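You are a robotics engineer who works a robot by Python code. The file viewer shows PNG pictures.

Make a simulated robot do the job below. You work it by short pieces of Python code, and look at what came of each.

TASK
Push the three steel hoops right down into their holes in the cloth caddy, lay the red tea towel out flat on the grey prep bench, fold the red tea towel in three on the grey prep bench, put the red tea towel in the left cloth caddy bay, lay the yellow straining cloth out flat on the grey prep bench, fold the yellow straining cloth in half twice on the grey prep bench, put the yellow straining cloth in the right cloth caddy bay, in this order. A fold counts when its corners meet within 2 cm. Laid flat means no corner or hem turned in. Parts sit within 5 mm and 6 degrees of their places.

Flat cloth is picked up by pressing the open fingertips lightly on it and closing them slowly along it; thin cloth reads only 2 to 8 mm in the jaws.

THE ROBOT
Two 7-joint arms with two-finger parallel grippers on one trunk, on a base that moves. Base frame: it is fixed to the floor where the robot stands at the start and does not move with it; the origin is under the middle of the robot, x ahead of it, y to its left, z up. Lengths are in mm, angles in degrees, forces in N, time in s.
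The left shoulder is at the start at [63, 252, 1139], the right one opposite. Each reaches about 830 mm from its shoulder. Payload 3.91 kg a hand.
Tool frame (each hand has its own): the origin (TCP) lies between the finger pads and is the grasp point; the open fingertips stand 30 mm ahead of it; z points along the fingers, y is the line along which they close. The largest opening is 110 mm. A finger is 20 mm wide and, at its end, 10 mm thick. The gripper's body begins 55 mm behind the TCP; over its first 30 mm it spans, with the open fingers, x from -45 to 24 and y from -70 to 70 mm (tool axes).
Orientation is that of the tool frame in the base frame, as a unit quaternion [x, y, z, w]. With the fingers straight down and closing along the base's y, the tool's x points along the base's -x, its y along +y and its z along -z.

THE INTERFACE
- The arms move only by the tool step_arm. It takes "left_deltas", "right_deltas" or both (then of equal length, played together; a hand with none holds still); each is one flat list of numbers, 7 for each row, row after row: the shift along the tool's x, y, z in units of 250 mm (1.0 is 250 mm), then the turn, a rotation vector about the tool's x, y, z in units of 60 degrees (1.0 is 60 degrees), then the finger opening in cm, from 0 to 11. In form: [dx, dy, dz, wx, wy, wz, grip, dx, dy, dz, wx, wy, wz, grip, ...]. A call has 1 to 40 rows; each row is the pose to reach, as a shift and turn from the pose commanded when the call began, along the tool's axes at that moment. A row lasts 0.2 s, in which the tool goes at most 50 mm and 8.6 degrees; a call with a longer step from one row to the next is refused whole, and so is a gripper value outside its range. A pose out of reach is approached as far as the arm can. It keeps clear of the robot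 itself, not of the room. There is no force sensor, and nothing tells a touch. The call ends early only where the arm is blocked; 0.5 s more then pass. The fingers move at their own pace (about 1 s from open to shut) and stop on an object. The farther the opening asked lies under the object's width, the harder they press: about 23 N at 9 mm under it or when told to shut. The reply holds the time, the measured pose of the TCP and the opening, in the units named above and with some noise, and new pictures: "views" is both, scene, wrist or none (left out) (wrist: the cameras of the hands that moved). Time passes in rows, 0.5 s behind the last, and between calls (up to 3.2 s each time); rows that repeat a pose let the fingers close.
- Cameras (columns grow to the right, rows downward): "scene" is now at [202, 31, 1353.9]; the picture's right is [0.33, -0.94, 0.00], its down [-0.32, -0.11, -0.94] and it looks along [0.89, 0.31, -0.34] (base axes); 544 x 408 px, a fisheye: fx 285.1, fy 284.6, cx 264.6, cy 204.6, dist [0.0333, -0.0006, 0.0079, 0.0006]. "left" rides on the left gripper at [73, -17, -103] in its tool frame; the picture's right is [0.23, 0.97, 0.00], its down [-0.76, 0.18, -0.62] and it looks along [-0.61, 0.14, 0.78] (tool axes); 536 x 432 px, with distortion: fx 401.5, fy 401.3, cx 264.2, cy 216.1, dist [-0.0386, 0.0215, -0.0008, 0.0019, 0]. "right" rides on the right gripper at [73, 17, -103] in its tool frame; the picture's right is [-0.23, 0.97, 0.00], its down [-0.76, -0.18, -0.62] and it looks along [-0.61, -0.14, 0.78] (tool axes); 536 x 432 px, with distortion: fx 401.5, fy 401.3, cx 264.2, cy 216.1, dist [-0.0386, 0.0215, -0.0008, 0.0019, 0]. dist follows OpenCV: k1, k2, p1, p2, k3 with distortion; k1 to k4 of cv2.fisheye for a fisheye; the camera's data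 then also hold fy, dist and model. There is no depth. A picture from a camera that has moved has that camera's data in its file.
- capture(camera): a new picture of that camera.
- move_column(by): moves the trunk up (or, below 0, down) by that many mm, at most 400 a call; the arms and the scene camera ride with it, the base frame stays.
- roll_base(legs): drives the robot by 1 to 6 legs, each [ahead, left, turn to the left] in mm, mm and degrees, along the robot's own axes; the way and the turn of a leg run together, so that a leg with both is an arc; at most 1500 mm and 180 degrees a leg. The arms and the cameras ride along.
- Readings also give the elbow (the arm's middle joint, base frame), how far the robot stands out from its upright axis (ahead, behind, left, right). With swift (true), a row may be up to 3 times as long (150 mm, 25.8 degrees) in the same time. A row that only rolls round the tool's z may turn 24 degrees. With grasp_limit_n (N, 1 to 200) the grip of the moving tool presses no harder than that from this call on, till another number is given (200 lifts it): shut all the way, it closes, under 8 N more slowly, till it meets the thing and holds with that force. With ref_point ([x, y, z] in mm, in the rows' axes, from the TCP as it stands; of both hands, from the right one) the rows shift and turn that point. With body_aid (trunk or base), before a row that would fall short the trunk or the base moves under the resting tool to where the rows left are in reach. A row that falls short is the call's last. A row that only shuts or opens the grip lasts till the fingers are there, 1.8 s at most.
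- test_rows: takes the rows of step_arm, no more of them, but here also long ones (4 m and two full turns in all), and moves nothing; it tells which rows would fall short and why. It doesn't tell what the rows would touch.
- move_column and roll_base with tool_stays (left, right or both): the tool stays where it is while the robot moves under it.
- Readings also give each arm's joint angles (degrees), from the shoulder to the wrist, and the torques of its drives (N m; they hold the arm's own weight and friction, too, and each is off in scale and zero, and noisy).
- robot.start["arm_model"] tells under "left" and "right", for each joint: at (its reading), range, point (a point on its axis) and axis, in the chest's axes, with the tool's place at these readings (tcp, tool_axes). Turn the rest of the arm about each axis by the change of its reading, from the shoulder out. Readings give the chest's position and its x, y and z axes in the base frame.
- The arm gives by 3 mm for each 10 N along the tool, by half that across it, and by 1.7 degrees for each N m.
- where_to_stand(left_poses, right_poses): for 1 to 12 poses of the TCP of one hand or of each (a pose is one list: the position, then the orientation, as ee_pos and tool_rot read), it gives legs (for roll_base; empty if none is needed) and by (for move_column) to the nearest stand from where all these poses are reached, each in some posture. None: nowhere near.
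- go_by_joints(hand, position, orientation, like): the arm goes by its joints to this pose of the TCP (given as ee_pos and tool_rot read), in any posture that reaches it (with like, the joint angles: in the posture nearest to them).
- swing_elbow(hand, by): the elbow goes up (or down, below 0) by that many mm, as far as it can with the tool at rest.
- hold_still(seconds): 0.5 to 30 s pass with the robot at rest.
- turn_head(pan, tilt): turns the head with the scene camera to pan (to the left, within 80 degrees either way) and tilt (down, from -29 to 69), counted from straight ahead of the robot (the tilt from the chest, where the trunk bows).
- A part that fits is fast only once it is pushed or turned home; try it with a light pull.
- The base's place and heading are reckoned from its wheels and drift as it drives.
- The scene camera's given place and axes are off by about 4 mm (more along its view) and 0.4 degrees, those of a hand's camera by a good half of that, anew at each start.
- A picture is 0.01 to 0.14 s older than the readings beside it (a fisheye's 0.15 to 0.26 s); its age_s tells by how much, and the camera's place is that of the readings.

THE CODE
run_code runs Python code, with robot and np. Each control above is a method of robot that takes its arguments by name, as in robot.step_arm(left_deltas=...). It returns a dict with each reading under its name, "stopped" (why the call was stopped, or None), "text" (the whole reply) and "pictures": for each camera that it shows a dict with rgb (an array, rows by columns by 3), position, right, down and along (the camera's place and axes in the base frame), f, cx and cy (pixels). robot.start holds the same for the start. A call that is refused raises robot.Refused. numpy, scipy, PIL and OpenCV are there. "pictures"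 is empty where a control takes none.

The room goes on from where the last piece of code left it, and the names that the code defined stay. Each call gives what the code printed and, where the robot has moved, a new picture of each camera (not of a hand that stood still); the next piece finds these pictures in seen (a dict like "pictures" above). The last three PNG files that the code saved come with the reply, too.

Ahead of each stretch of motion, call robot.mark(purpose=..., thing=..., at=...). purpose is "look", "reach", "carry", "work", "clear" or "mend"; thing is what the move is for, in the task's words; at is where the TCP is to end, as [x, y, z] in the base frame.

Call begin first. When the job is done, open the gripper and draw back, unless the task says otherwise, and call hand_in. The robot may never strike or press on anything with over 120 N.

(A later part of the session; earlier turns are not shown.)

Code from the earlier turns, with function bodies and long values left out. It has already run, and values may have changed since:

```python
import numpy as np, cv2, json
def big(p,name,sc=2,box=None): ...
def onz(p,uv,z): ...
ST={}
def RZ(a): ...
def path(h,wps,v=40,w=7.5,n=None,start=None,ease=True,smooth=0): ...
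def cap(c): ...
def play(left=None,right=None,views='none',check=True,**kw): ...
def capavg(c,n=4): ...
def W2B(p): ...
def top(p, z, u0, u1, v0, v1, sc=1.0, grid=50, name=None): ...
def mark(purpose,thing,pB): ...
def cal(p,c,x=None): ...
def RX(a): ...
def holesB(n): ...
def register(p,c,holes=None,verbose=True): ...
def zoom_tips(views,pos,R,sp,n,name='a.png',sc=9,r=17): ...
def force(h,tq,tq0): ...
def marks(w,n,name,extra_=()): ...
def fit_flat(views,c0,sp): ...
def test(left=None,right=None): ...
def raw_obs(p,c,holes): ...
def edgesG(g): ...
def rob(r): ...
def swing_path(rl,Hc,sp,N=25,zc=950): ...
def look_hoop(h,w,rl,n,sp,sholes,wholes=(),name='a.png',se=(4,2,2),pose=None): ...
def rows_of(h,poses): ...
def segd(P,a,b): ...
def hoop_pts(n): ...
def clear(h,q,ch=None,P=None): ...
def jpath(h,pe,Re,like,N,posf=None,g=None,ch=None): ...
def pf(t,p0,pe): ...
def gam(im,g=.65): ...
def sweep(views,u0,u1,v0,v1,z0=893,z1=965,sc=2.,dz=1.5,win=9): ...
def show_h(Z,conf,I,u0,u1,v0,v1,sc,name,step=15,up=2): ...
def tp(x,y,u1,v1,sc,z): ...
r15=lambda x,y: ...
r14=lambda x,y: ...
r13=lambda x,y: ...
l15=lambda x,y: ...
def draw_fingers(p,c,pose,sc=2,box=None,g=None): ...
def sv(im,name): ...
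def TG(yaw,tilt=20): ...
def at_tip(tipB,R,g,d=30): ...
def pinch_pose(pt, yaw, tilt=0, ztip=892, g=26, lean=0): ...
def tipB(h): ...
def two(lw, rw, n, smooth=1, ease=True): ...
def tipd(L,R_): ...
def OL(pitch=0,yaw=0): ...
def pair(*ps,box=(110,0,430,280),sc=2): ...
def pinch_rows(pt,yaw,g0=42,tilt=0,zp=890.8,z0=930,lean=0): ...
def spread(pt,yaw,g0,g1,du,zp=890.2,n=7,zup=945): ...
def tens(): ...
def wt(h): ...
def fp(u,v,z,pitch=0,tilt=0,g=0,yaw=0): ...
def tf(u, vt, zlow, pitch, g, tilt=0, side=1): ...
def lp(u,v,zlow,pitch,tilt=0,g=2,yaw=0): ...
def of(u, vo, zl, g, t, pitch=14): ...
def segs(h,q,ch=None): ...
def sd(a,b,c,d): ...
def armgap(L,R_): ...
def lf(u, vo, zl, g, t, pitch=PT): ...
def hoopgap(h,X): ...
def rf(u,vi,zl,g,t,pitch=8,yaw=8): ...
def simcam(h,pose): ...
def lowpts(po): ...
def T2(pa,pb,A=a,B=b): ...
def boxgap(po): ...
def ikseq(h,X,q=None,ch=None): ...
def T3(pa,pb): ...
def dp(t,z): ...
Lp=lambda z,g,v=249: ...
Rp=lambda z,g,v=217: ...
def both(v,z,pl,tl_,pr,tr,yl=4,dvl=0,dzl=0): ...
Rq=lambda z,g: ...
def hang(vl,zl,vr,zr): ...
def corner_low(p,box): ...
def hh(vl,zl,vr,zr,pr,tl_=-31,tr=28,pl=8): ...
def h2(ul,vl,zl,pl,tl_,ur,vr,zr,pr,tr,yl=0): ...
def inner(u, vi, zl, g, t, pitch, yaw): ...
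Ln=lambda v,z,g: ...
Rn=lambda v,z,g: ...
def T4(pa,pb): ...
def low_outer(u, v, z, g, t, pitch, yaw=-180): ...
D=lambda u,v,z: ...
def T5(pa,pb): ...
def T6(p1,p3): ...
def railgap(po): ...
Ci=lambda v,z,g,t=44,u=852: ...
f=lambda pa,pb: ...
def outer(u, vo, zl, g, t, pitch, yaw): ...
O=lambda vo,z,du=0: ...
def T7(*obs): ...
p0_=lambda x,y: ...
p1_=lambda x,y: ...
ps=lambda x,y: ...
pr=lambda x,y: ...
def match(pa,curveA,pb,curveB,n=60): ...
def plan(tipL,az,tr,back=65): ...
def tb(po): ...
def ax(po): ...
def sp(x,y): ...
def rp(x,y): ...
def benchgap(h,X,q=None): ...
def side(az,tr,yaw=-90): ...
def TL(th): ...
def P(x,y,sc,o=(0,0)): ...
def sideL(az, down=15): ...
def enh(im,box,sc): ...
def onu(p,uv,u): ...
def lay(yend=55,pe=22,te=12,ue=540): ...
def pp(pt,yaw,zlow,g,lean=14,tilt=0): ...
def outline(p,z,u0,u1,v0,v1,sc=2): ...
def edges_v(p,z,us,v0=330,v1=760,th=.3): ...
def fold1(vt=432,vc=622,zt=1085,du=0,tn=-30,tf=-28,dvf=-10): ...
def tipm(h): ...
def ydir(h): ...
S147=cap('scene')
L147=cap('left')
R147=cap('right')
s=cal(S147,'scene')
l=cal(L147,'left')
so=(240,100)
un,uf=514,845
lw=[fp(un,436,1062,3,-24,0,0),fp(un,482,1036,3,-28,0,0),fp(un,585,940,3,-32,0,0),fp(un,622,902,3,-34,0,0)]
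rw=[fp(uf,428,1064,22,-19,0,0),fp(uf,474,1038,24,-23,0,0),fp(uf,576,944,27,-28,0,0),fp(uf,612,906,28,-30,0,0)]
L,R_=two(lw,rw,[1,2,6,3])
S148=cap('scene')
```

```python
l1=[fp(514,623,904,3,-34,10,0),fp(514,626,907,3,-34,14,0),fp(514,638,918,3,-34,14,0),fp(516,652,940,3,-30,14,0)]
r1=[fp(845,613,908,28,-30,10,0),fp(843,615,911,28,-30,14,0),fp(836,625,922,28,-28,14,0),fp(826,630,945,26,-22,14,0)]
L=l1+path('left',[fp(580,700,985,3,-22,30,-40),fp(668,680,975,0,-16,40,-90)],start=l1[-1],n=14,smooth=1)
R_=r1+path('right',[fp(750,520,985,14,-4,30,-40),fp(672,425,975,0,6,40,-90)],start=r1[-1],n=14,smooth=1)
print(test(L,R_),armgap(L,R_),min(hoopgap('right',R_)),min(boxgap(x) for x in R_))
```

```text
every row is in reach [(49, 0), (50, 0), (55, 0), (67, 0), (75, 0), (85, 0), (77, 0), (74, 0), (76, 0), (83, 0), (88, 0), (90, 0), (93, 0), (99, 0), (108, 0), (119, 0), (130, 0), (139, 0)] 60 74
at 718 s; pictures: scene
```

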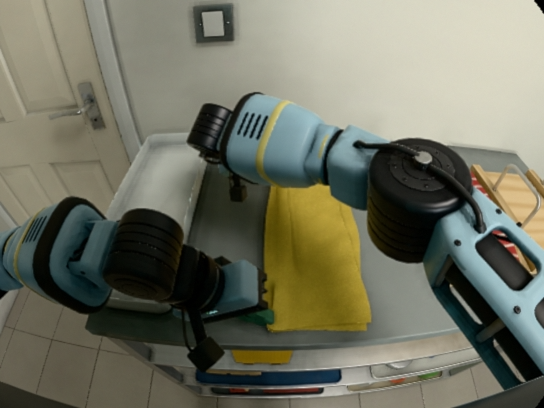

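```python
mark('clear','yellow straining cloth',(516,652,940))
r=play(L[:4],R_[:4])
mark('reach','yellow straining cloth',(668,680,975))
r=play(L[4:],R_[4:])
S149=capavg('scene',4);L149=capavg('left',2);R149=capavg('right',2)
top(cal(S149,'scene'),894,470,890,410,680,sc=2.4,name='b.png')
big(gam(S149['rgb'],.8),'a.png',5,box=(230,160,400,345))
```

```text
at 723 s; pictures: scene, right, left, b.png, a.png
```

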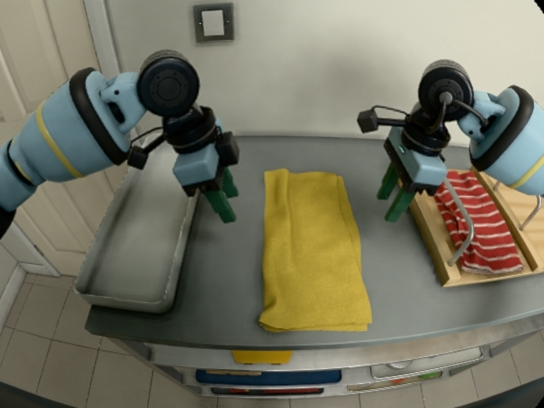

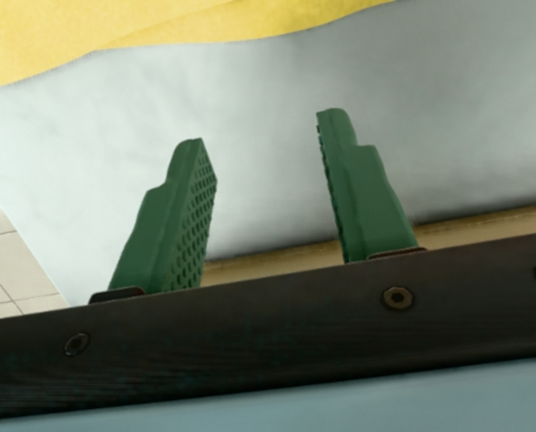

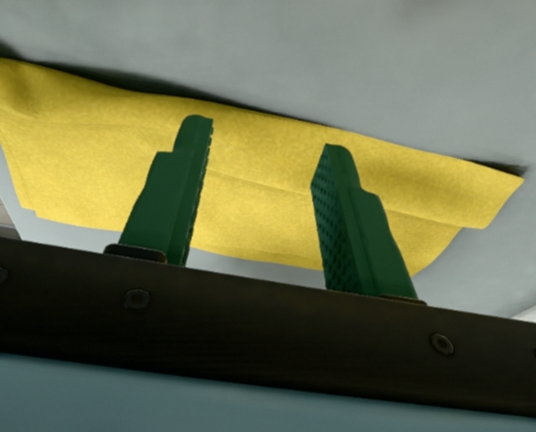

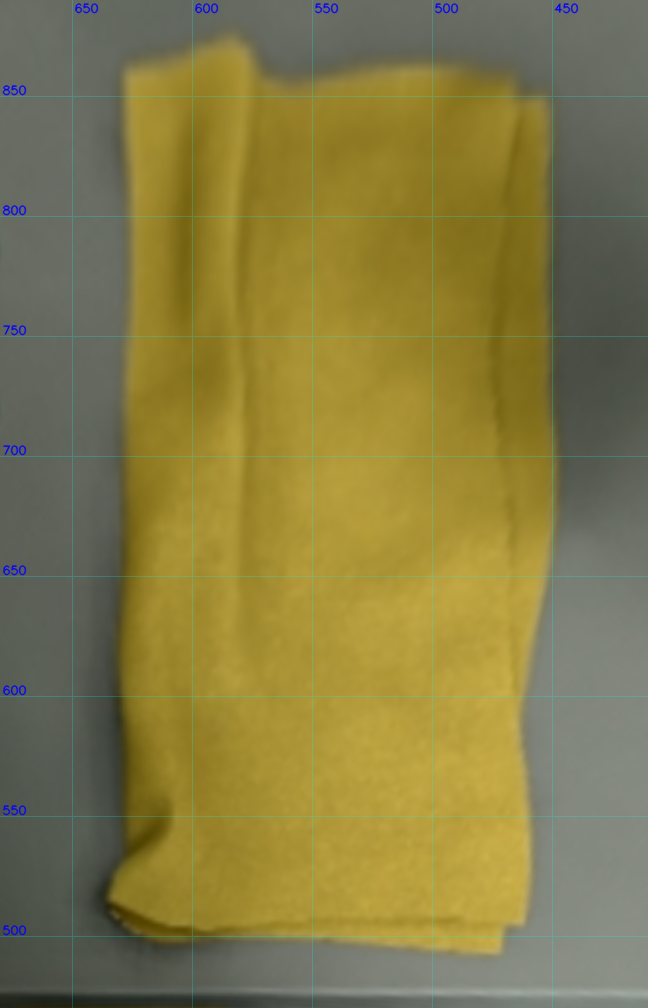

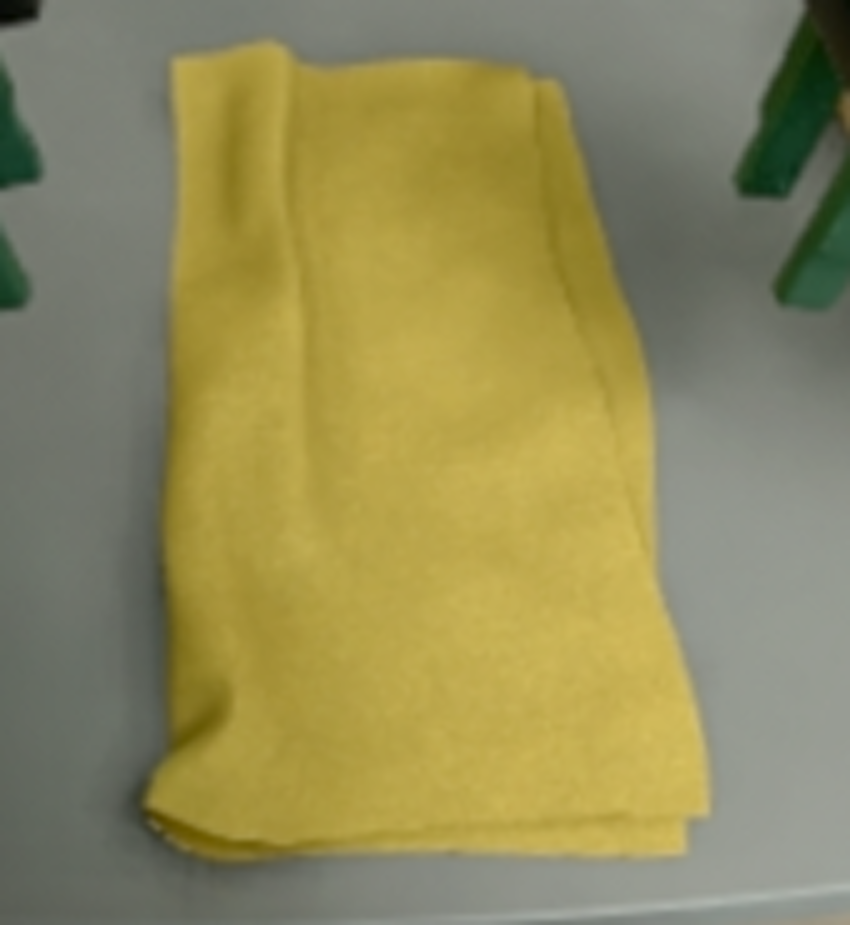

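```python
def sp_(u,v,zlow,tilt,g,yawz=0,pitch=0):
    # jaws along u; tilt about the closing axis; zlow = lowest tip edge
    return at_tip([u,v,zlow+10*abs(np.sin(np.radians(tilt)))],RZ(yawz)*RX(tilt)*OL(pitch,-90),g)
L=path('left',[sp_(788,606,935,-18,80),sp_(788,603,903,-18,80)],v=30,smooth=1)
R_=path('right',[sp_(788,503,935,18,80),sp_(788,505,903,18,80)],n=len(L),smooth=1)
print(test(L,R_),armgap(L,R_),min(hoopgap('right',R_)))
mark('work','yellow straining cloth',(788,603,895))
r=play(L,R_)
for h in('left','right'): print(h,tipm(h).round(1),tipB(h).round(1),ydir(h).round(3))
```

```text
every row is in reach [(124, 0), (105, 0), (82, 0), (60, 0), (41, 0), (29, 0), (24, 0)] 14
left [789.1 604.9 906.2] [788.  603.  906.1] [ 1.  0. -0.]
right [785.5 505.3 904.7] [788.  505.  906.1] [ 1. -0.  0.]
at 725 s; pictures: scene, right, left
```

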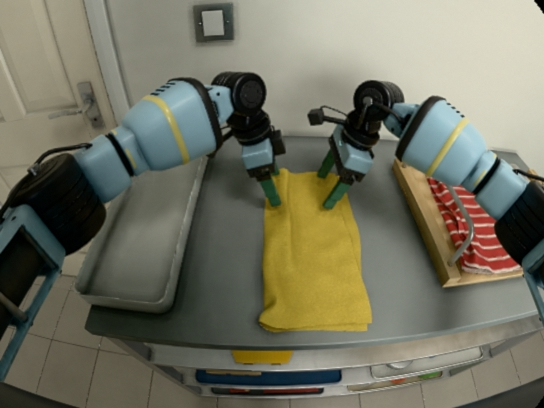

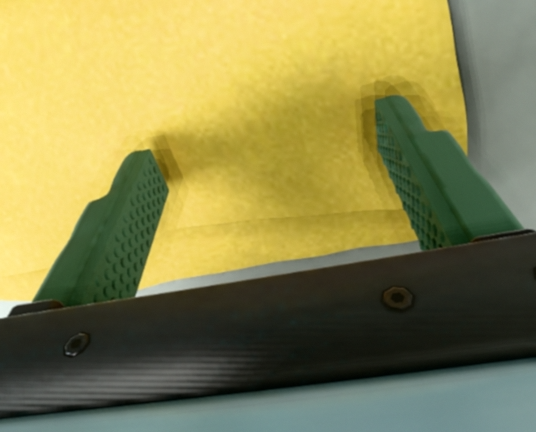

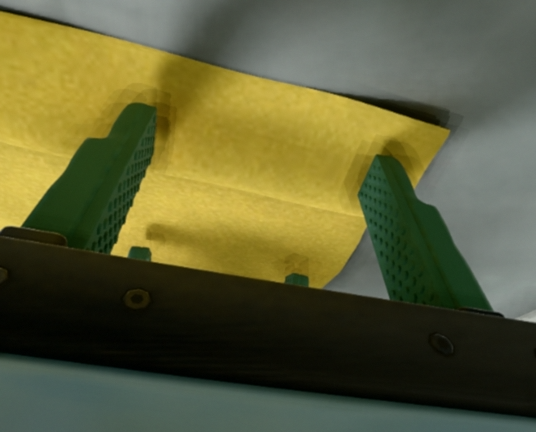

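```python
L=[sp_(788,603,z,-18,80) for z in(896,891,891,891,891,891,891,891)]
R_=[sp_(789,505,z,18,80) for z in(903,899,893,893)]+[sp_(789-d*.25,505-d,893,18,80) for d in(4,9,14,14)]
r=play(L,R_)
for h in('left','right'): print(h,tipm(h).round(1),tipB(h).round(1))
S150=capavg('scene',3);R150=capavg('right',2);L150=cap('left')
a=top(cal(S150,'scene'),894,470,890,410,680,sc=2.4);b=top(cal(R150,'right'),894,470,890,410,560,sc=2.4)
sv(np.hstack([a,b]),'b.png')
```

```text
left [788.  603.8 895.9] [788.  603.  894.1]
right [784.6 490.8 895.1] [785.5 491.  896.1]
at 727 s; pictures: scene, right, left, b.png
```

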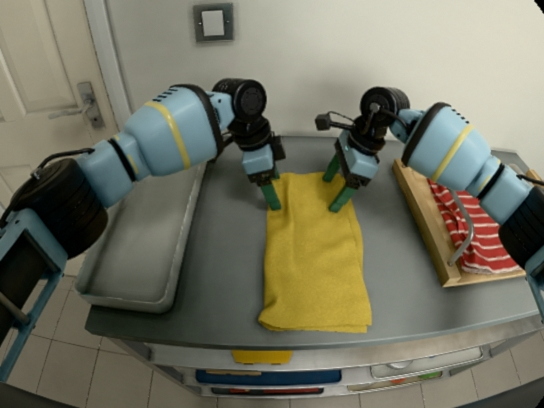

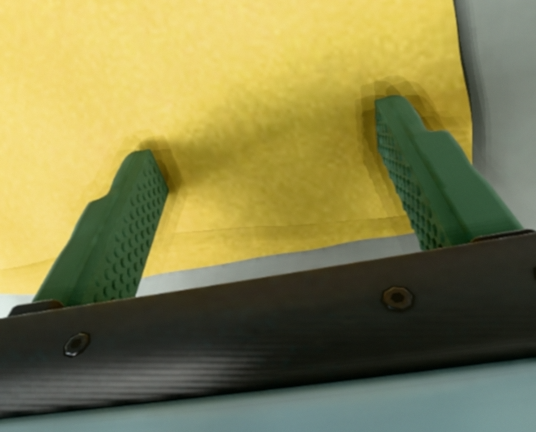

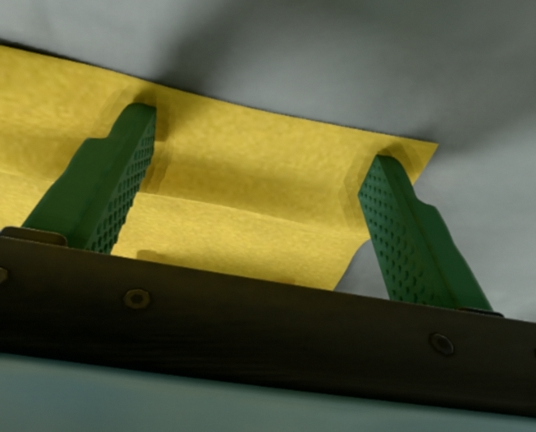

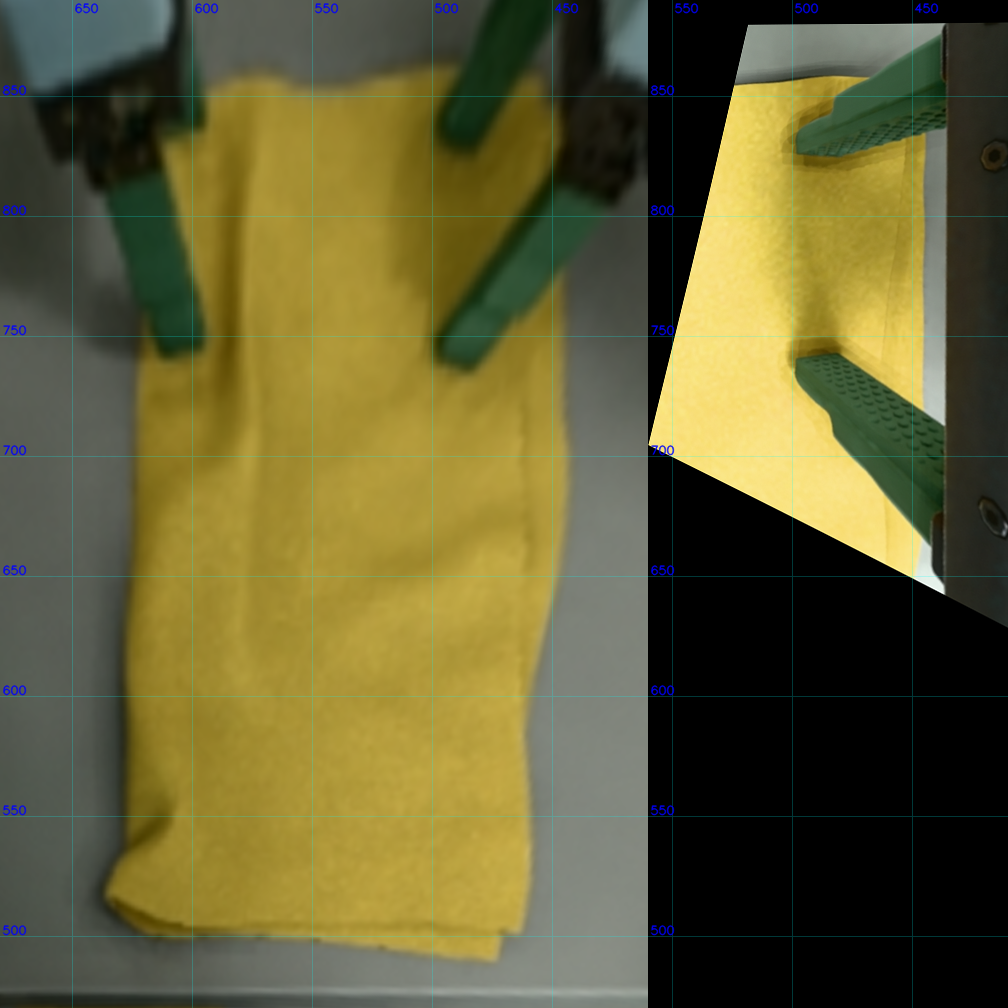

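```python
def corner_at(pt,R,g=0):
    cs=np.array([R.apply([x,y,0]) for x in(-9,9) for y in(-g/2-7,g/2+7)])
    return at_tip(np.array(pt,float)-cs[np.argmin(cs[:,2])],R,g)
Rp=RX(15)*OL(-10,-90)
l0=[sp_(788,603,891,-18,80),sp_(788,604,900,-18,80),sp_(786,606,920,-18,80)]
r0=[sp_(785.5,491,900,18,80),sp_(785,490,915,18,80),sp_(775,488,930,18,70)]
L=l0+path('left',[sp_(740,600,940,-20,50),sp_(545,580,935,-22,0),sp_(527,573,908,-22,0)],start=l0[-1],n=10,smooth=1)
R_=r0+path('right',[sp_(720,486,940,17,40),corner_at((505,476,930),Rp),corner_at((496.5,478,903),Rp)],start=r0[-1],n=10,smooth=1)
print(test(L,R_),armgap(L,R_),min(hoopgap('right',R_)),min(boxgap(x) for x in R_))
```

```text
every row is in reach [(40, 0), (44, 0), (46, 0), (45, 0), (42, 0), (39, 0), (35, 0), (32, 0), (29, 0), (25, 0), (22, 0), (17, 0), (11, 0)] 13 89
at 727 s; pictures: scene
```

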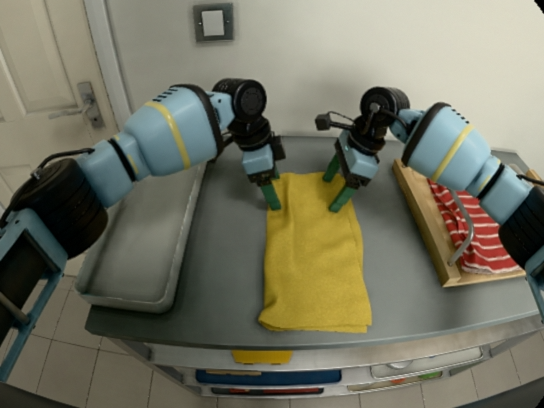

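```python
L=l0+path('left',[sp_(740,602,940,-22,50),sp_(545,582,935,-28,0),sp_(527,574,906,-28,0)],start=l0[-1],n=10,smooth=1)
print(armgap(L,R_)[-3:])
mark('work','yellow straining cloth',(527,574,895))
r=play(L,R_)
for h in('left','right'): print(h,tipm(h).round(1),tipB(h).round(1))
S151=capavg('scene',3);R151=capavg('right',2);L151=cap('left')
a=top(cal(S151,'scene'),894,470,890,410,680,sc=2.4);b=top(cal(R151,'right'),894,460,600,420,560,sc=7.2,grid=10)
sv(np.hstack([a,b]),'b.png')
```

```text
[(33, 0), (29, 0), (24, 0)]
left [527.4 574.1 912.3] [527.  574.  910.7]
right [490.8 488.2 903.2] [489.6 486.4 906.5]
at 730 s; pictures: scene, right, left, b.png
```

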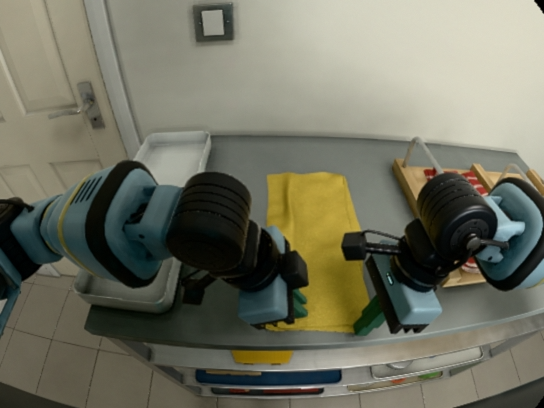

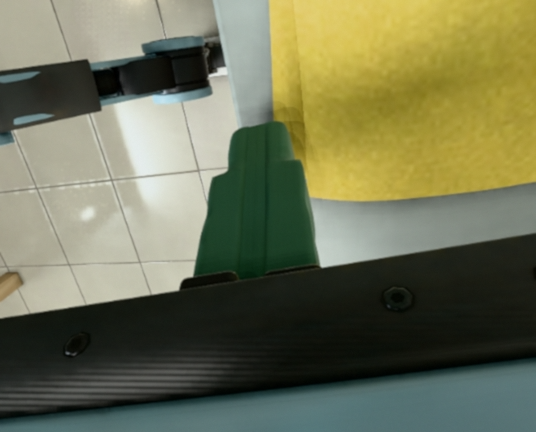

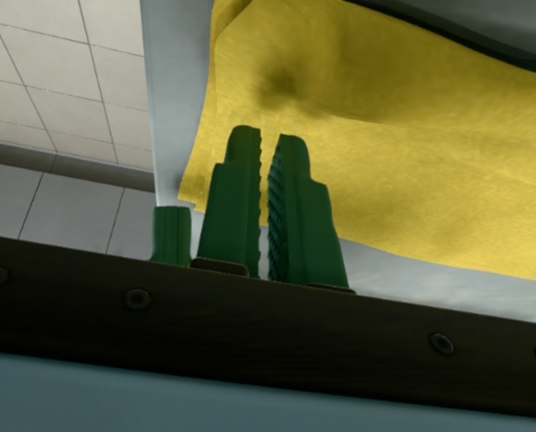

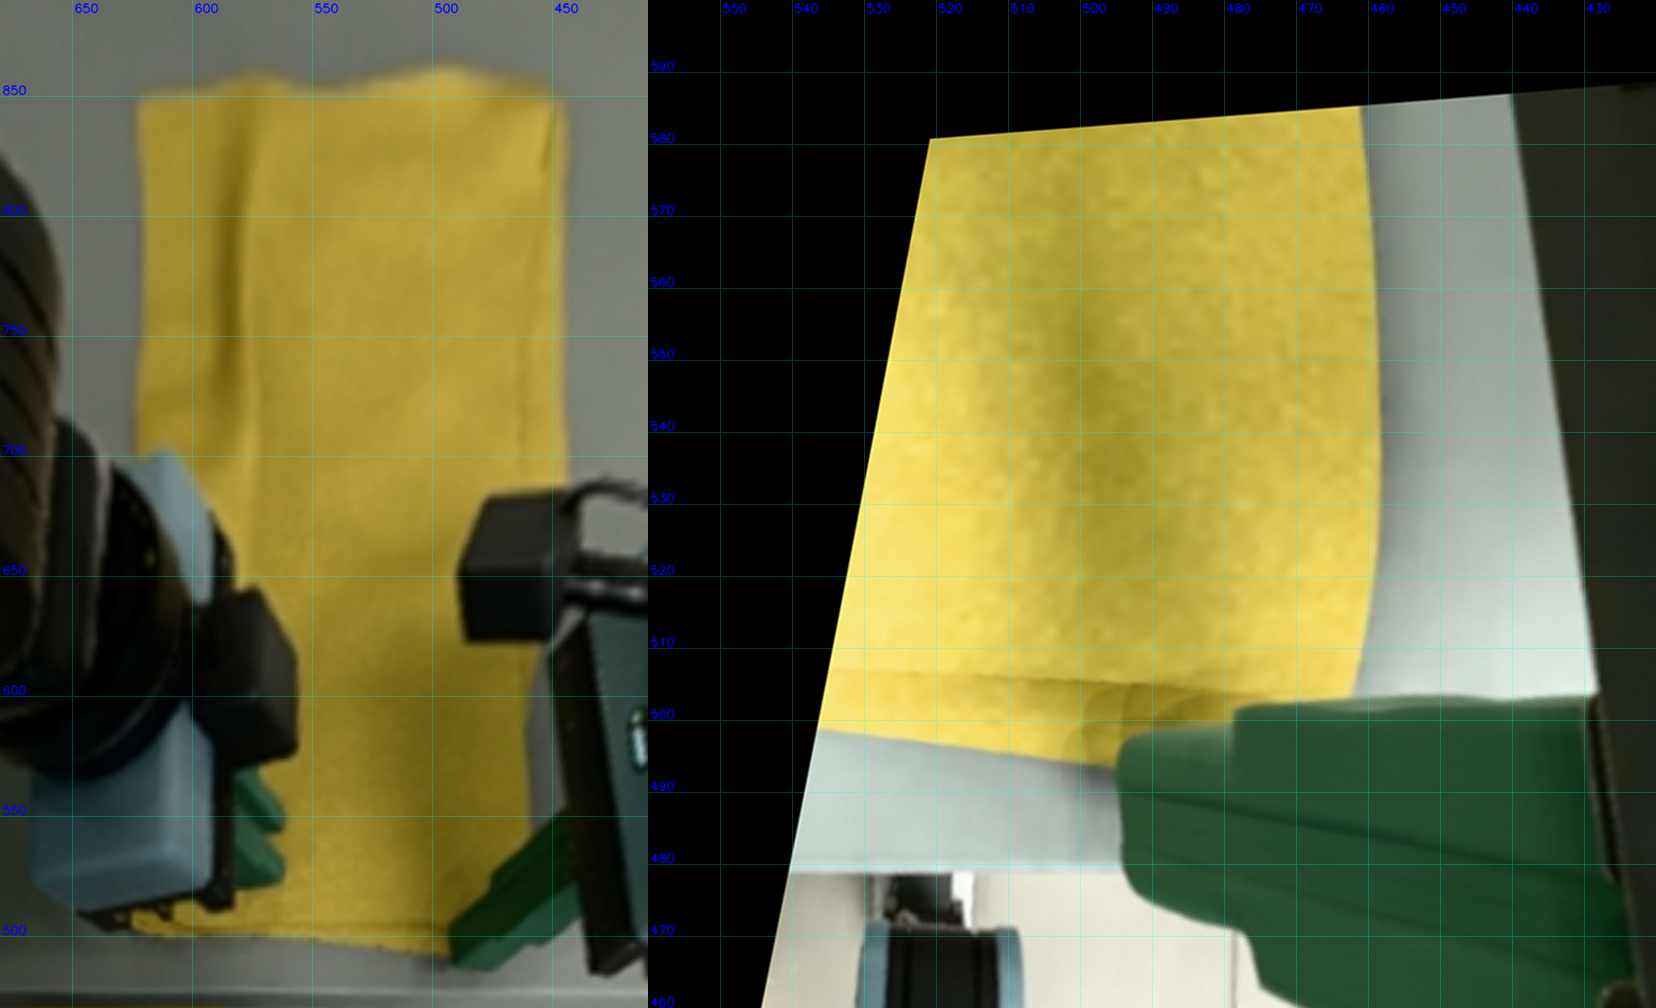

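```python
R_=[corner_at((496.5,478,z),Rp) for z in(896,892,892,892,892,892,892,892)]
L=[sp_(527,574,z,-28,0) for z in(902,896,890.6,890.6)]+[sp_(527-d*.35,574+d,890.6,-28,0) for d in(3,7,11,11)]
r=play(L,R_)
for h in('left','right'): print(h,tipm(h).round(1),tipB(h).round(1))
S152=capavg('scene',3);R152=capavg('right',2);L152=capavg('left',2)
a=top(cal(S152,'scene'),894,470,890,410,680,sc=2.4);b=top(cal(R152,'right'),894,460,600,420,560,sc=7.2,grid=10)
sv(np.hstack([a,b]),'b.png')
pair(L151,L152,box=(130,100,330,280),sc=3)
```

```text
left [522.5 585.9 896. ] [523.2 585.  895.3]
right [489.7 488.4 895.7] [489.6 486.4 895.5]
at 732 s; pictures: scene, right, left, b.png, a.png
```

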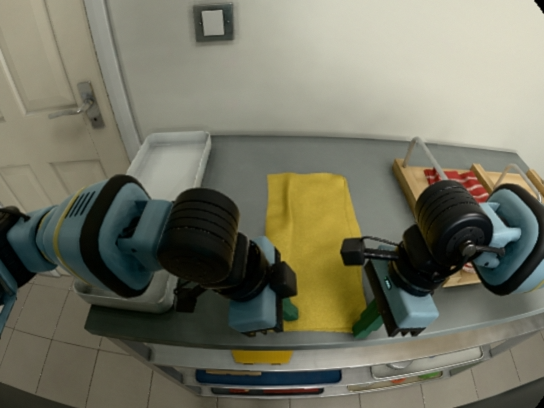

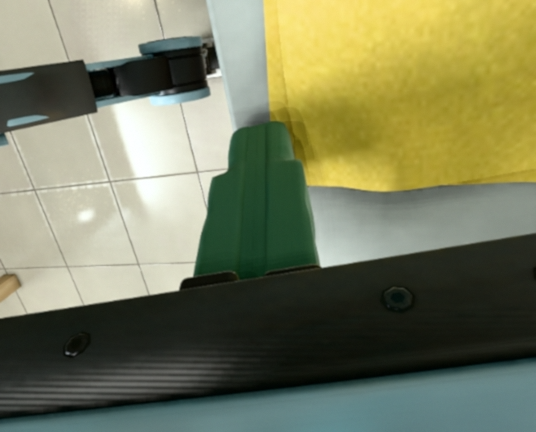

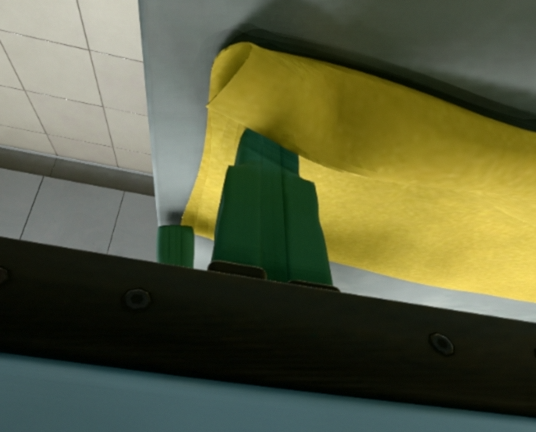

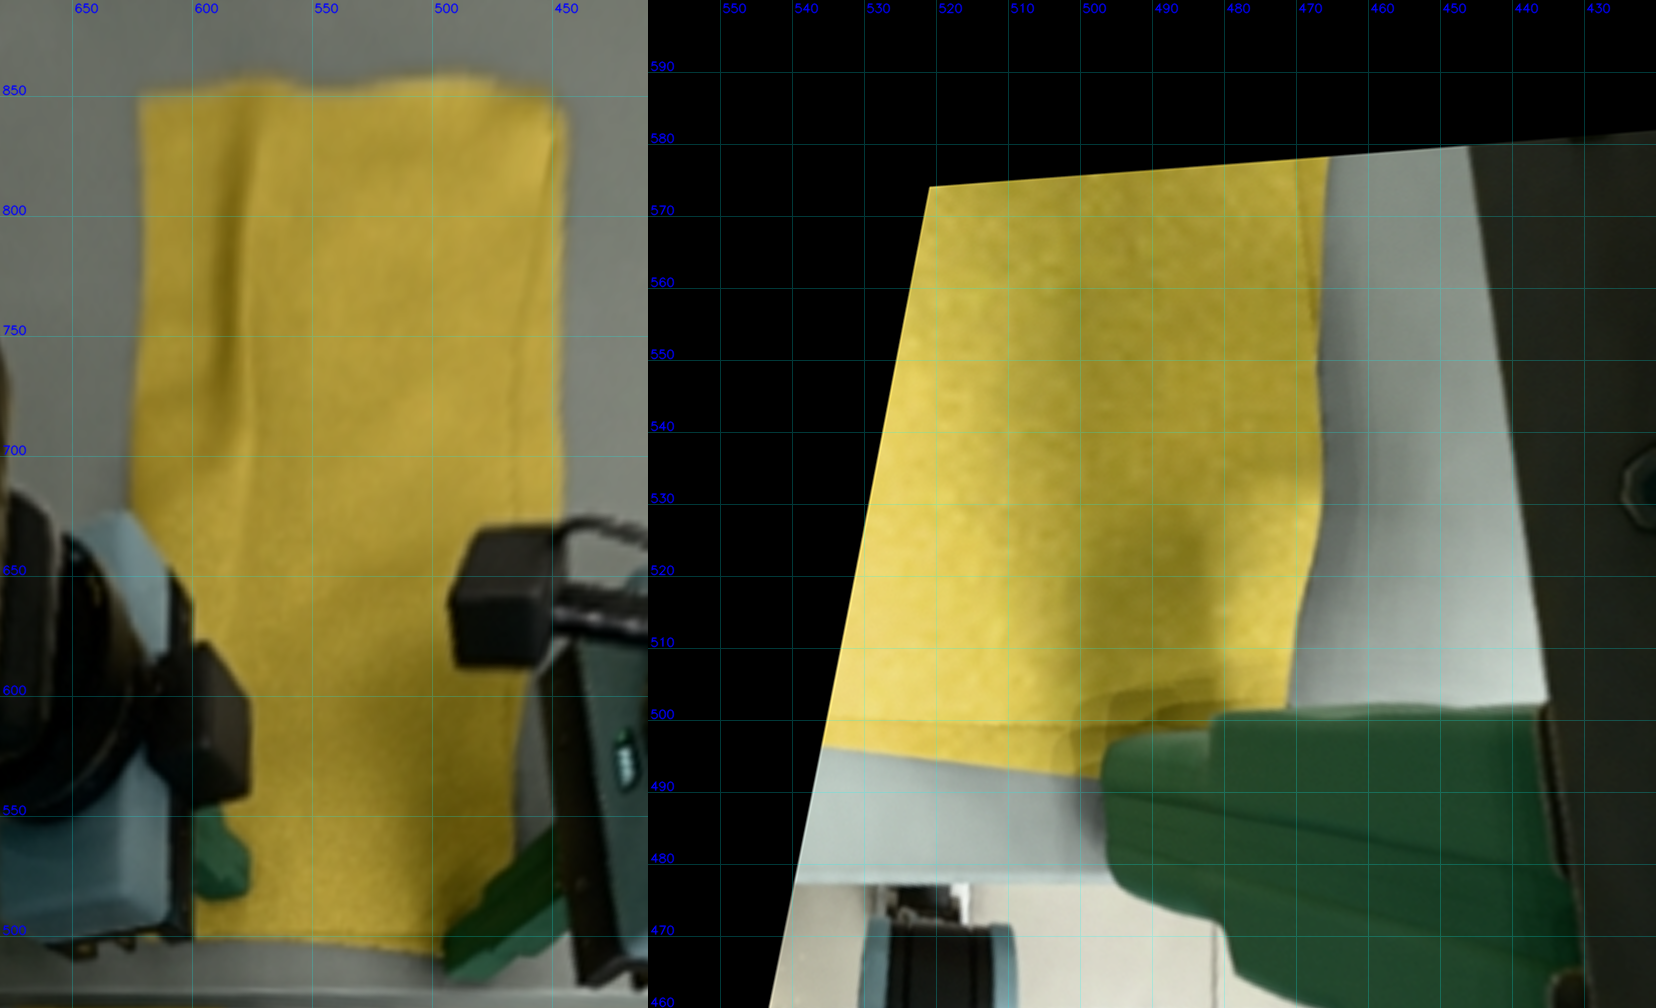

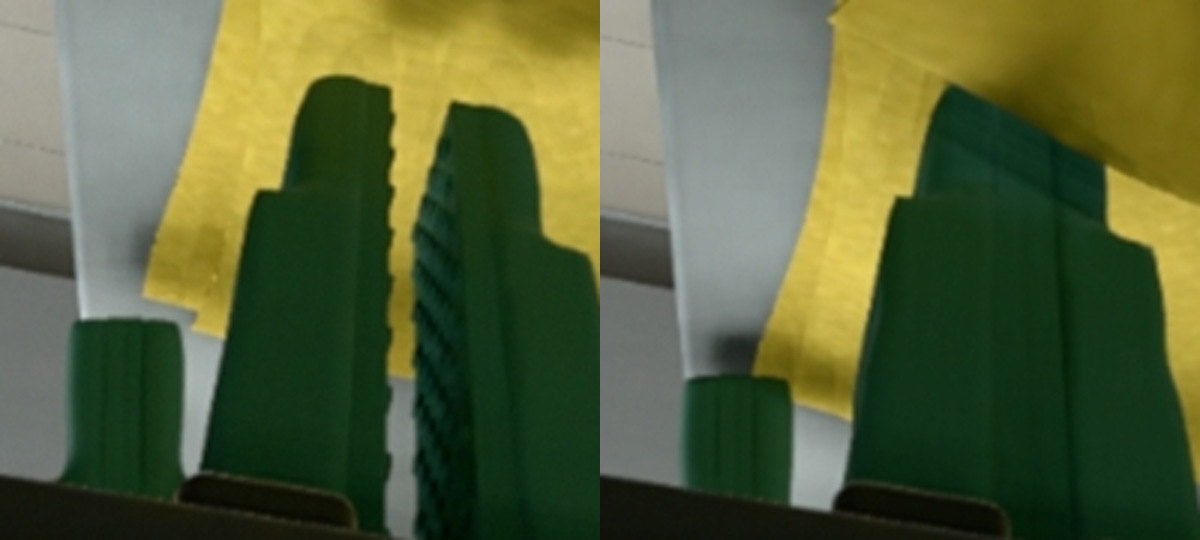

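```python
l0=[sp_(523,584,900,-28,0),sp_(524,584,920,-28,0),sp_(530,588,938,-27,10)]
r0=[corner_at((496.5,478,892),Rp),corner_at((496.5,478,900),Rp),corner_at((498,476,920),Rp,10)]
L=l0+path('left',[sp_(570,600,950,-22,30),sp_(670,628,945,-14,42)],start=l0[-1],n=6,smooth=1)
R_=r0+path('right',[sp_(560,468,945,12,30),sp_(670,448,945,7,42)],start=r0[-1],n=6,smooth=1)
print(test(L,R_),armgap(L,R_),min(hoopgap('right',R_)),min(boxgap(x) for x in R_))
mark('reach','yellow straining cloth',(670,628,945))
r=play(L,R_)
S153=capavg('scene',4);L153=capavg('left',2);R153=capavg('right',2)
a=top(cal(S153,'scene'),894,470,890,410,680,sc=2.4);b=top(cal(R153,'right'),894,470,890,410,540,sc=2.4);c_=top(cal(L153,'left'),896,470,890,410,680,sc=2.4)
sv(np.hstack([a,b,c_]),'b.png')
big(gam(S153['rgb'],.8),'a.png',5,box=(230,160,400,345))
```

```text
every row is in reach [(30, 0), (24, 0), (31, 0), (37, 0), (44, 0), (51, 0), (57, 0), (61, 0), (65, 0)] 51 83
at 735 s; pictures: scene, right, left, b.png, a.png
```

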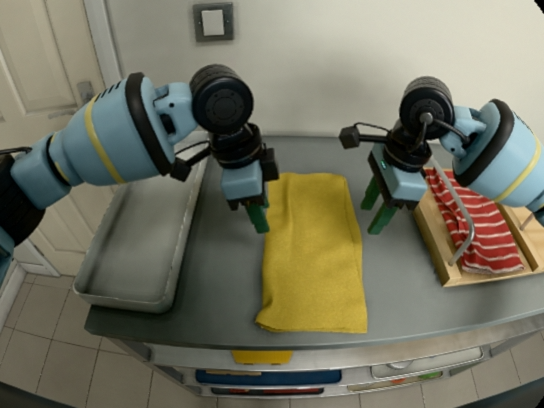

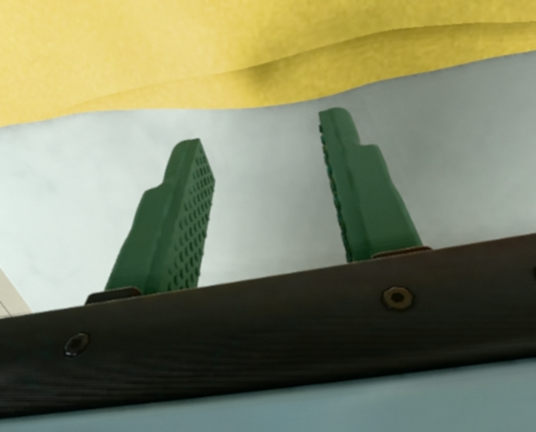

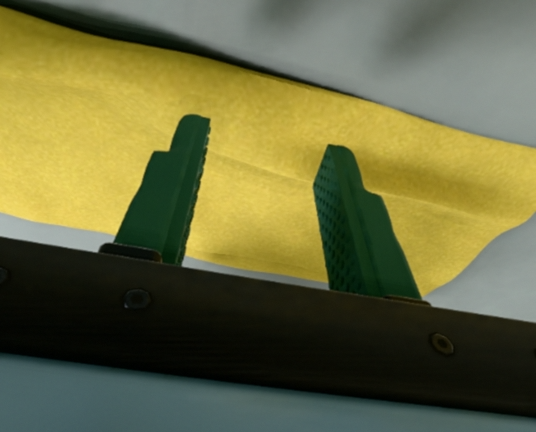

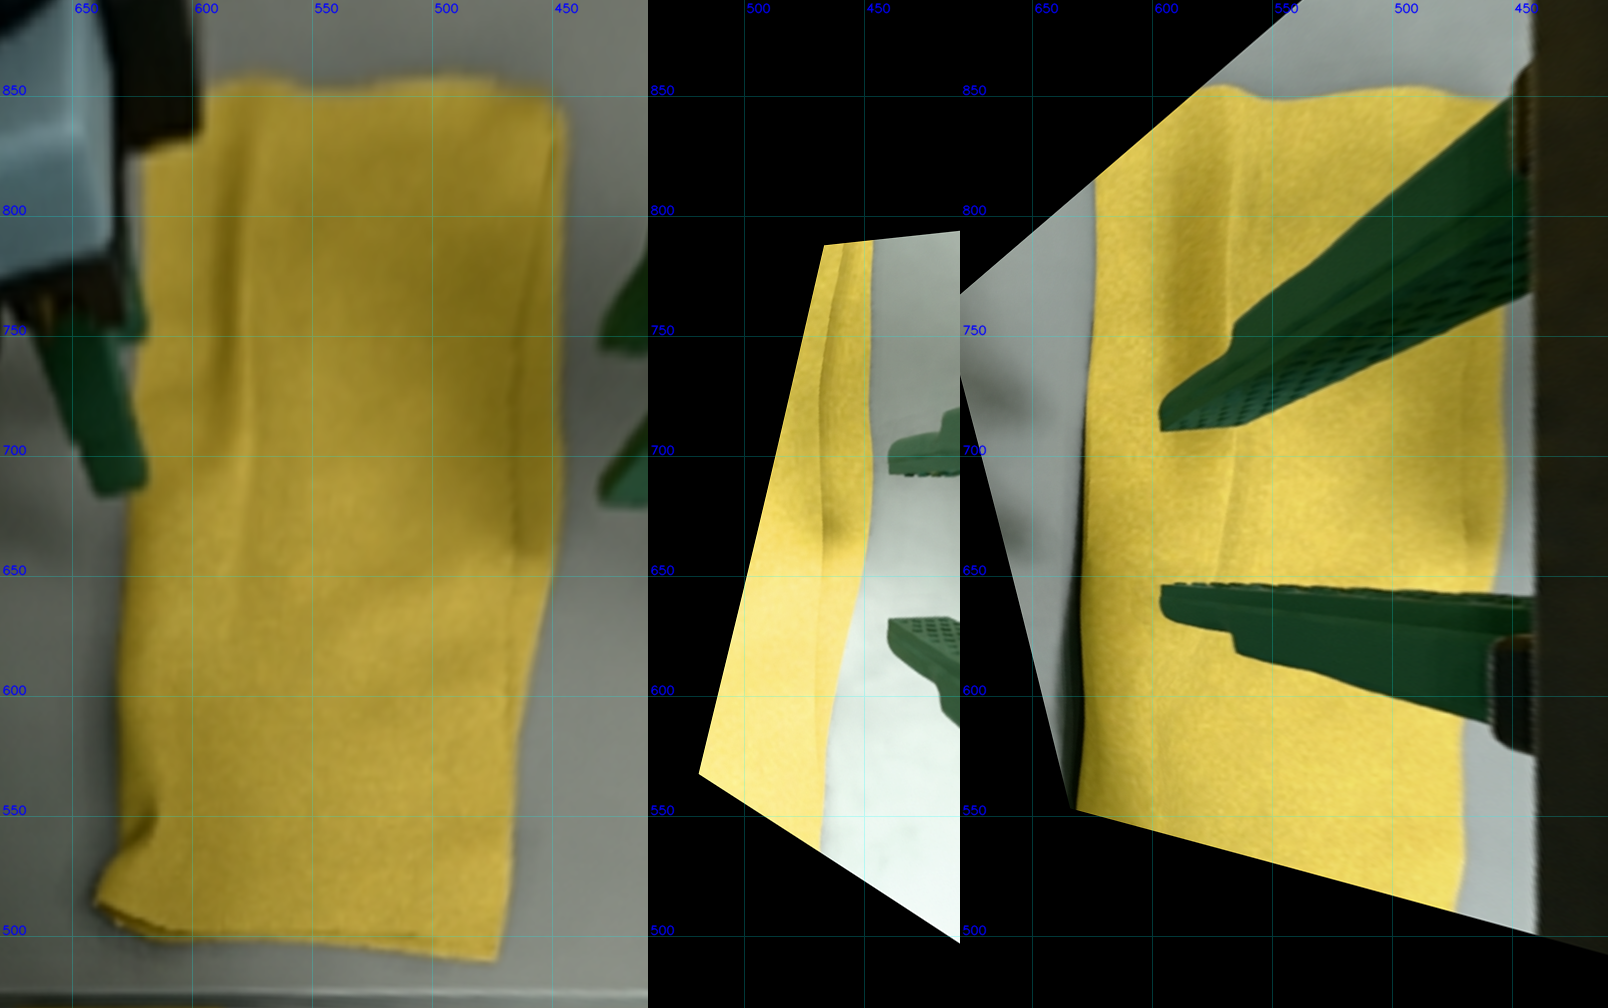

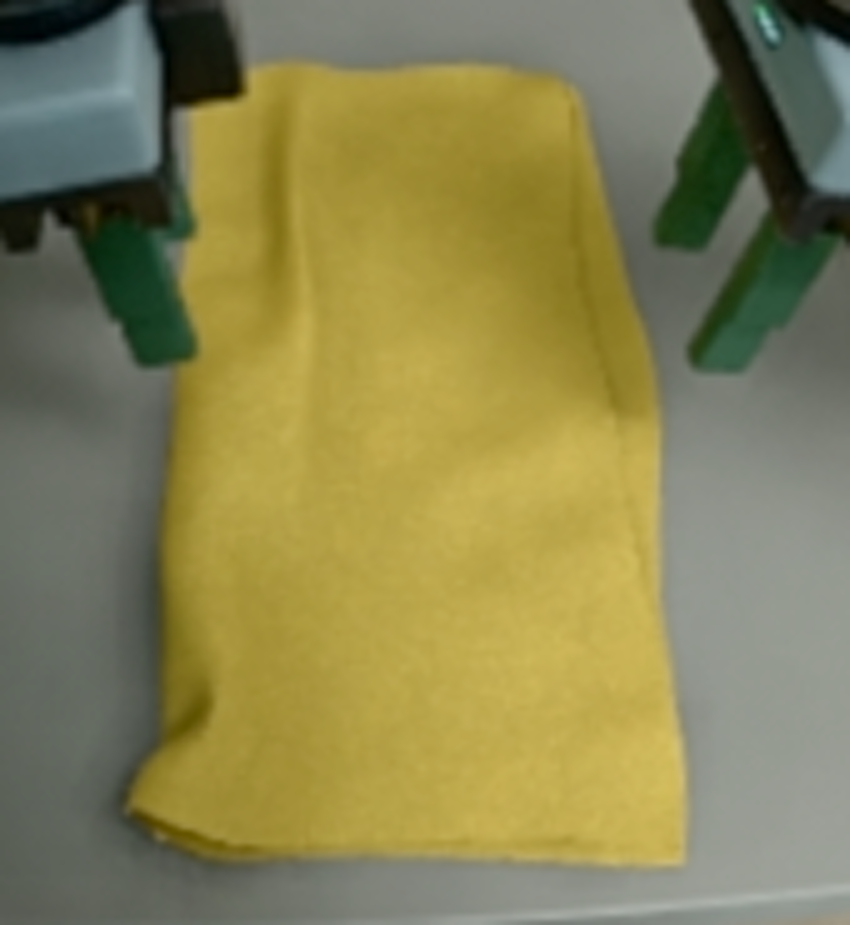

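```python
YZ=-3.5
QR=np.array([670.8,466.5]);QL=np.array([679.7,613.0])
L=[sp_(*(QL+[0,d]),z,t,43,YZ) for z,d,t in((935,9,-12),(920,3,-9),(908,0,-8),(902,0,-8))]
R_=[sp_(*(QR+[0,d]),z,t,43,YZ) for z,d,t in((935,-10,6.5),(920,-3,6),(908,0,5.5),(902,0,5.5))]
print(test(L,R_),armgap(L,R_))
mark('reach','yellow straining cloth',(680,613,893))
r=play(L,R_)
for h in('left','right'): print(h,tipm(h).round(1),tipB(h).round(1),ydir(h).round(3))
pair(cap('left'),cap('right'))
```

```text
every row is in reach [(46, 0), (26, 0), (17, 0), (17, 0)]
left [680.4 611.9 903.5] [679.7 613.  903.4] [ 1.   -0.06 -0.  ]
right [671.3 468.5 902.6] [670.8 466.5 903. ] [ 1.   -0.07  0.  ]
at 736 s; pictures: scene, right, left, a.png
```

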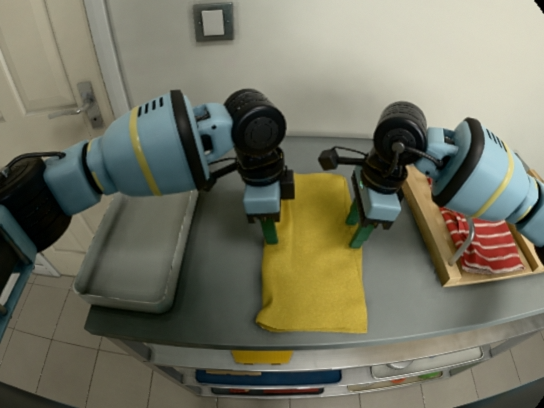

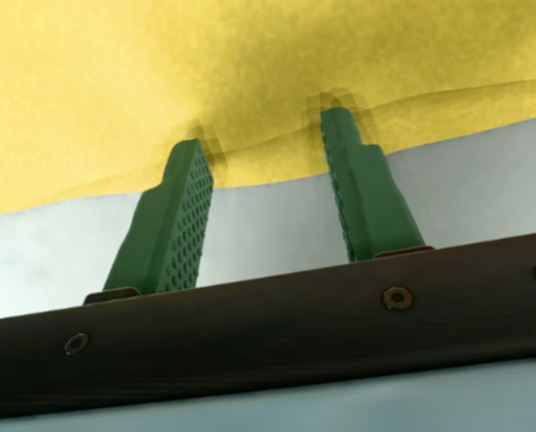

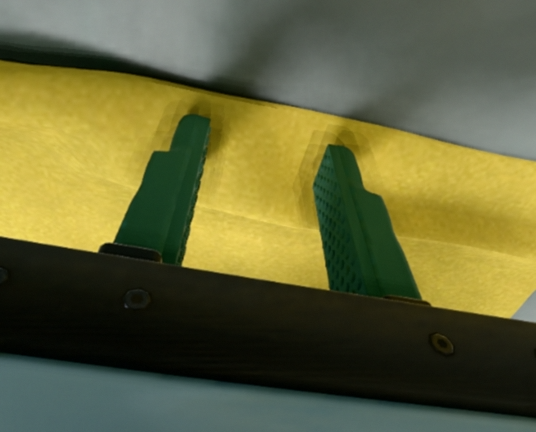

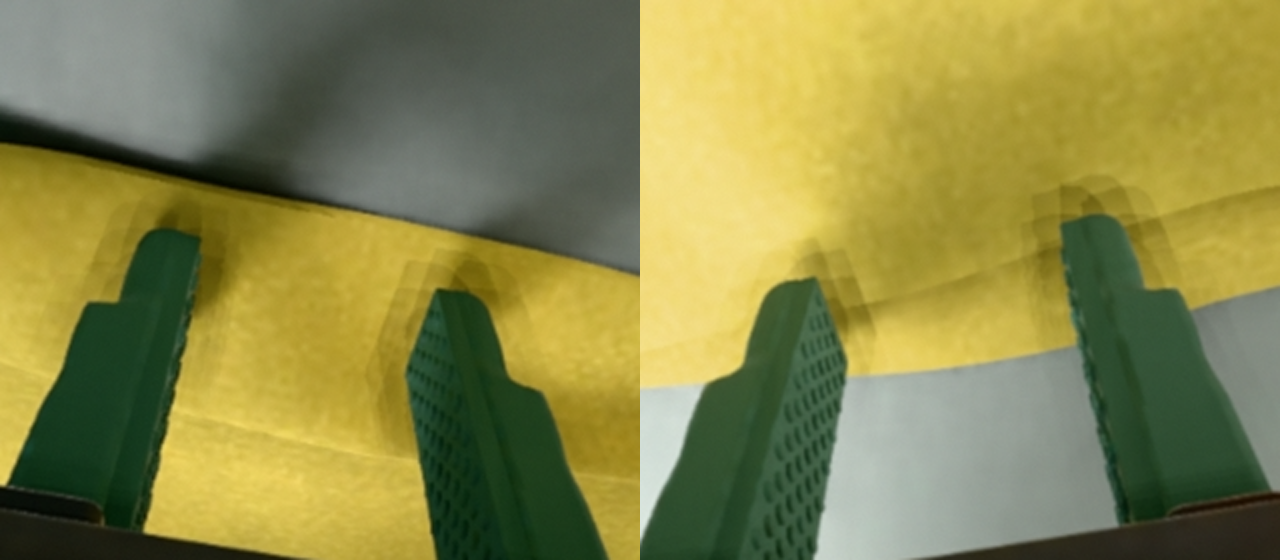

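```python
QR=np.array([670.4,465.3]);QL=np.array([679.4,616.5])
gs=[43,43,43,38,33,28,23,18,13,8,3,0,0]
zl=[895]+[890.0]*12;zr=[895]+[889.7]*12
L=[sp_(*QL,z,-8,g,YZ) for z,g in zip(zl,gs)];R_=[sp_(*QR,z,5.5,g,YZ) for z,g in zip(zr,gs)]
mark('work','yellow straining cloth',(679,616,891))
r=play(L,R_)
print(ST['left_finger_gap'],ST['right_finger_gap'],tipm('left').round(1),tipm('right').round(1))
S154=capavg('scene',3);L154=capavg('left',2);R154=capavg('right',2)
pair(L154,R154)
top(cal(S154,'scene'),894,470,890,410,680,sc=2.4,name='b.png')
```

```text
3.0 1.9 [679.7 616.4 893. ] [670.4 467.  891. ]
at 751 s; pictures: scene, right, left, a.png, b.png
```

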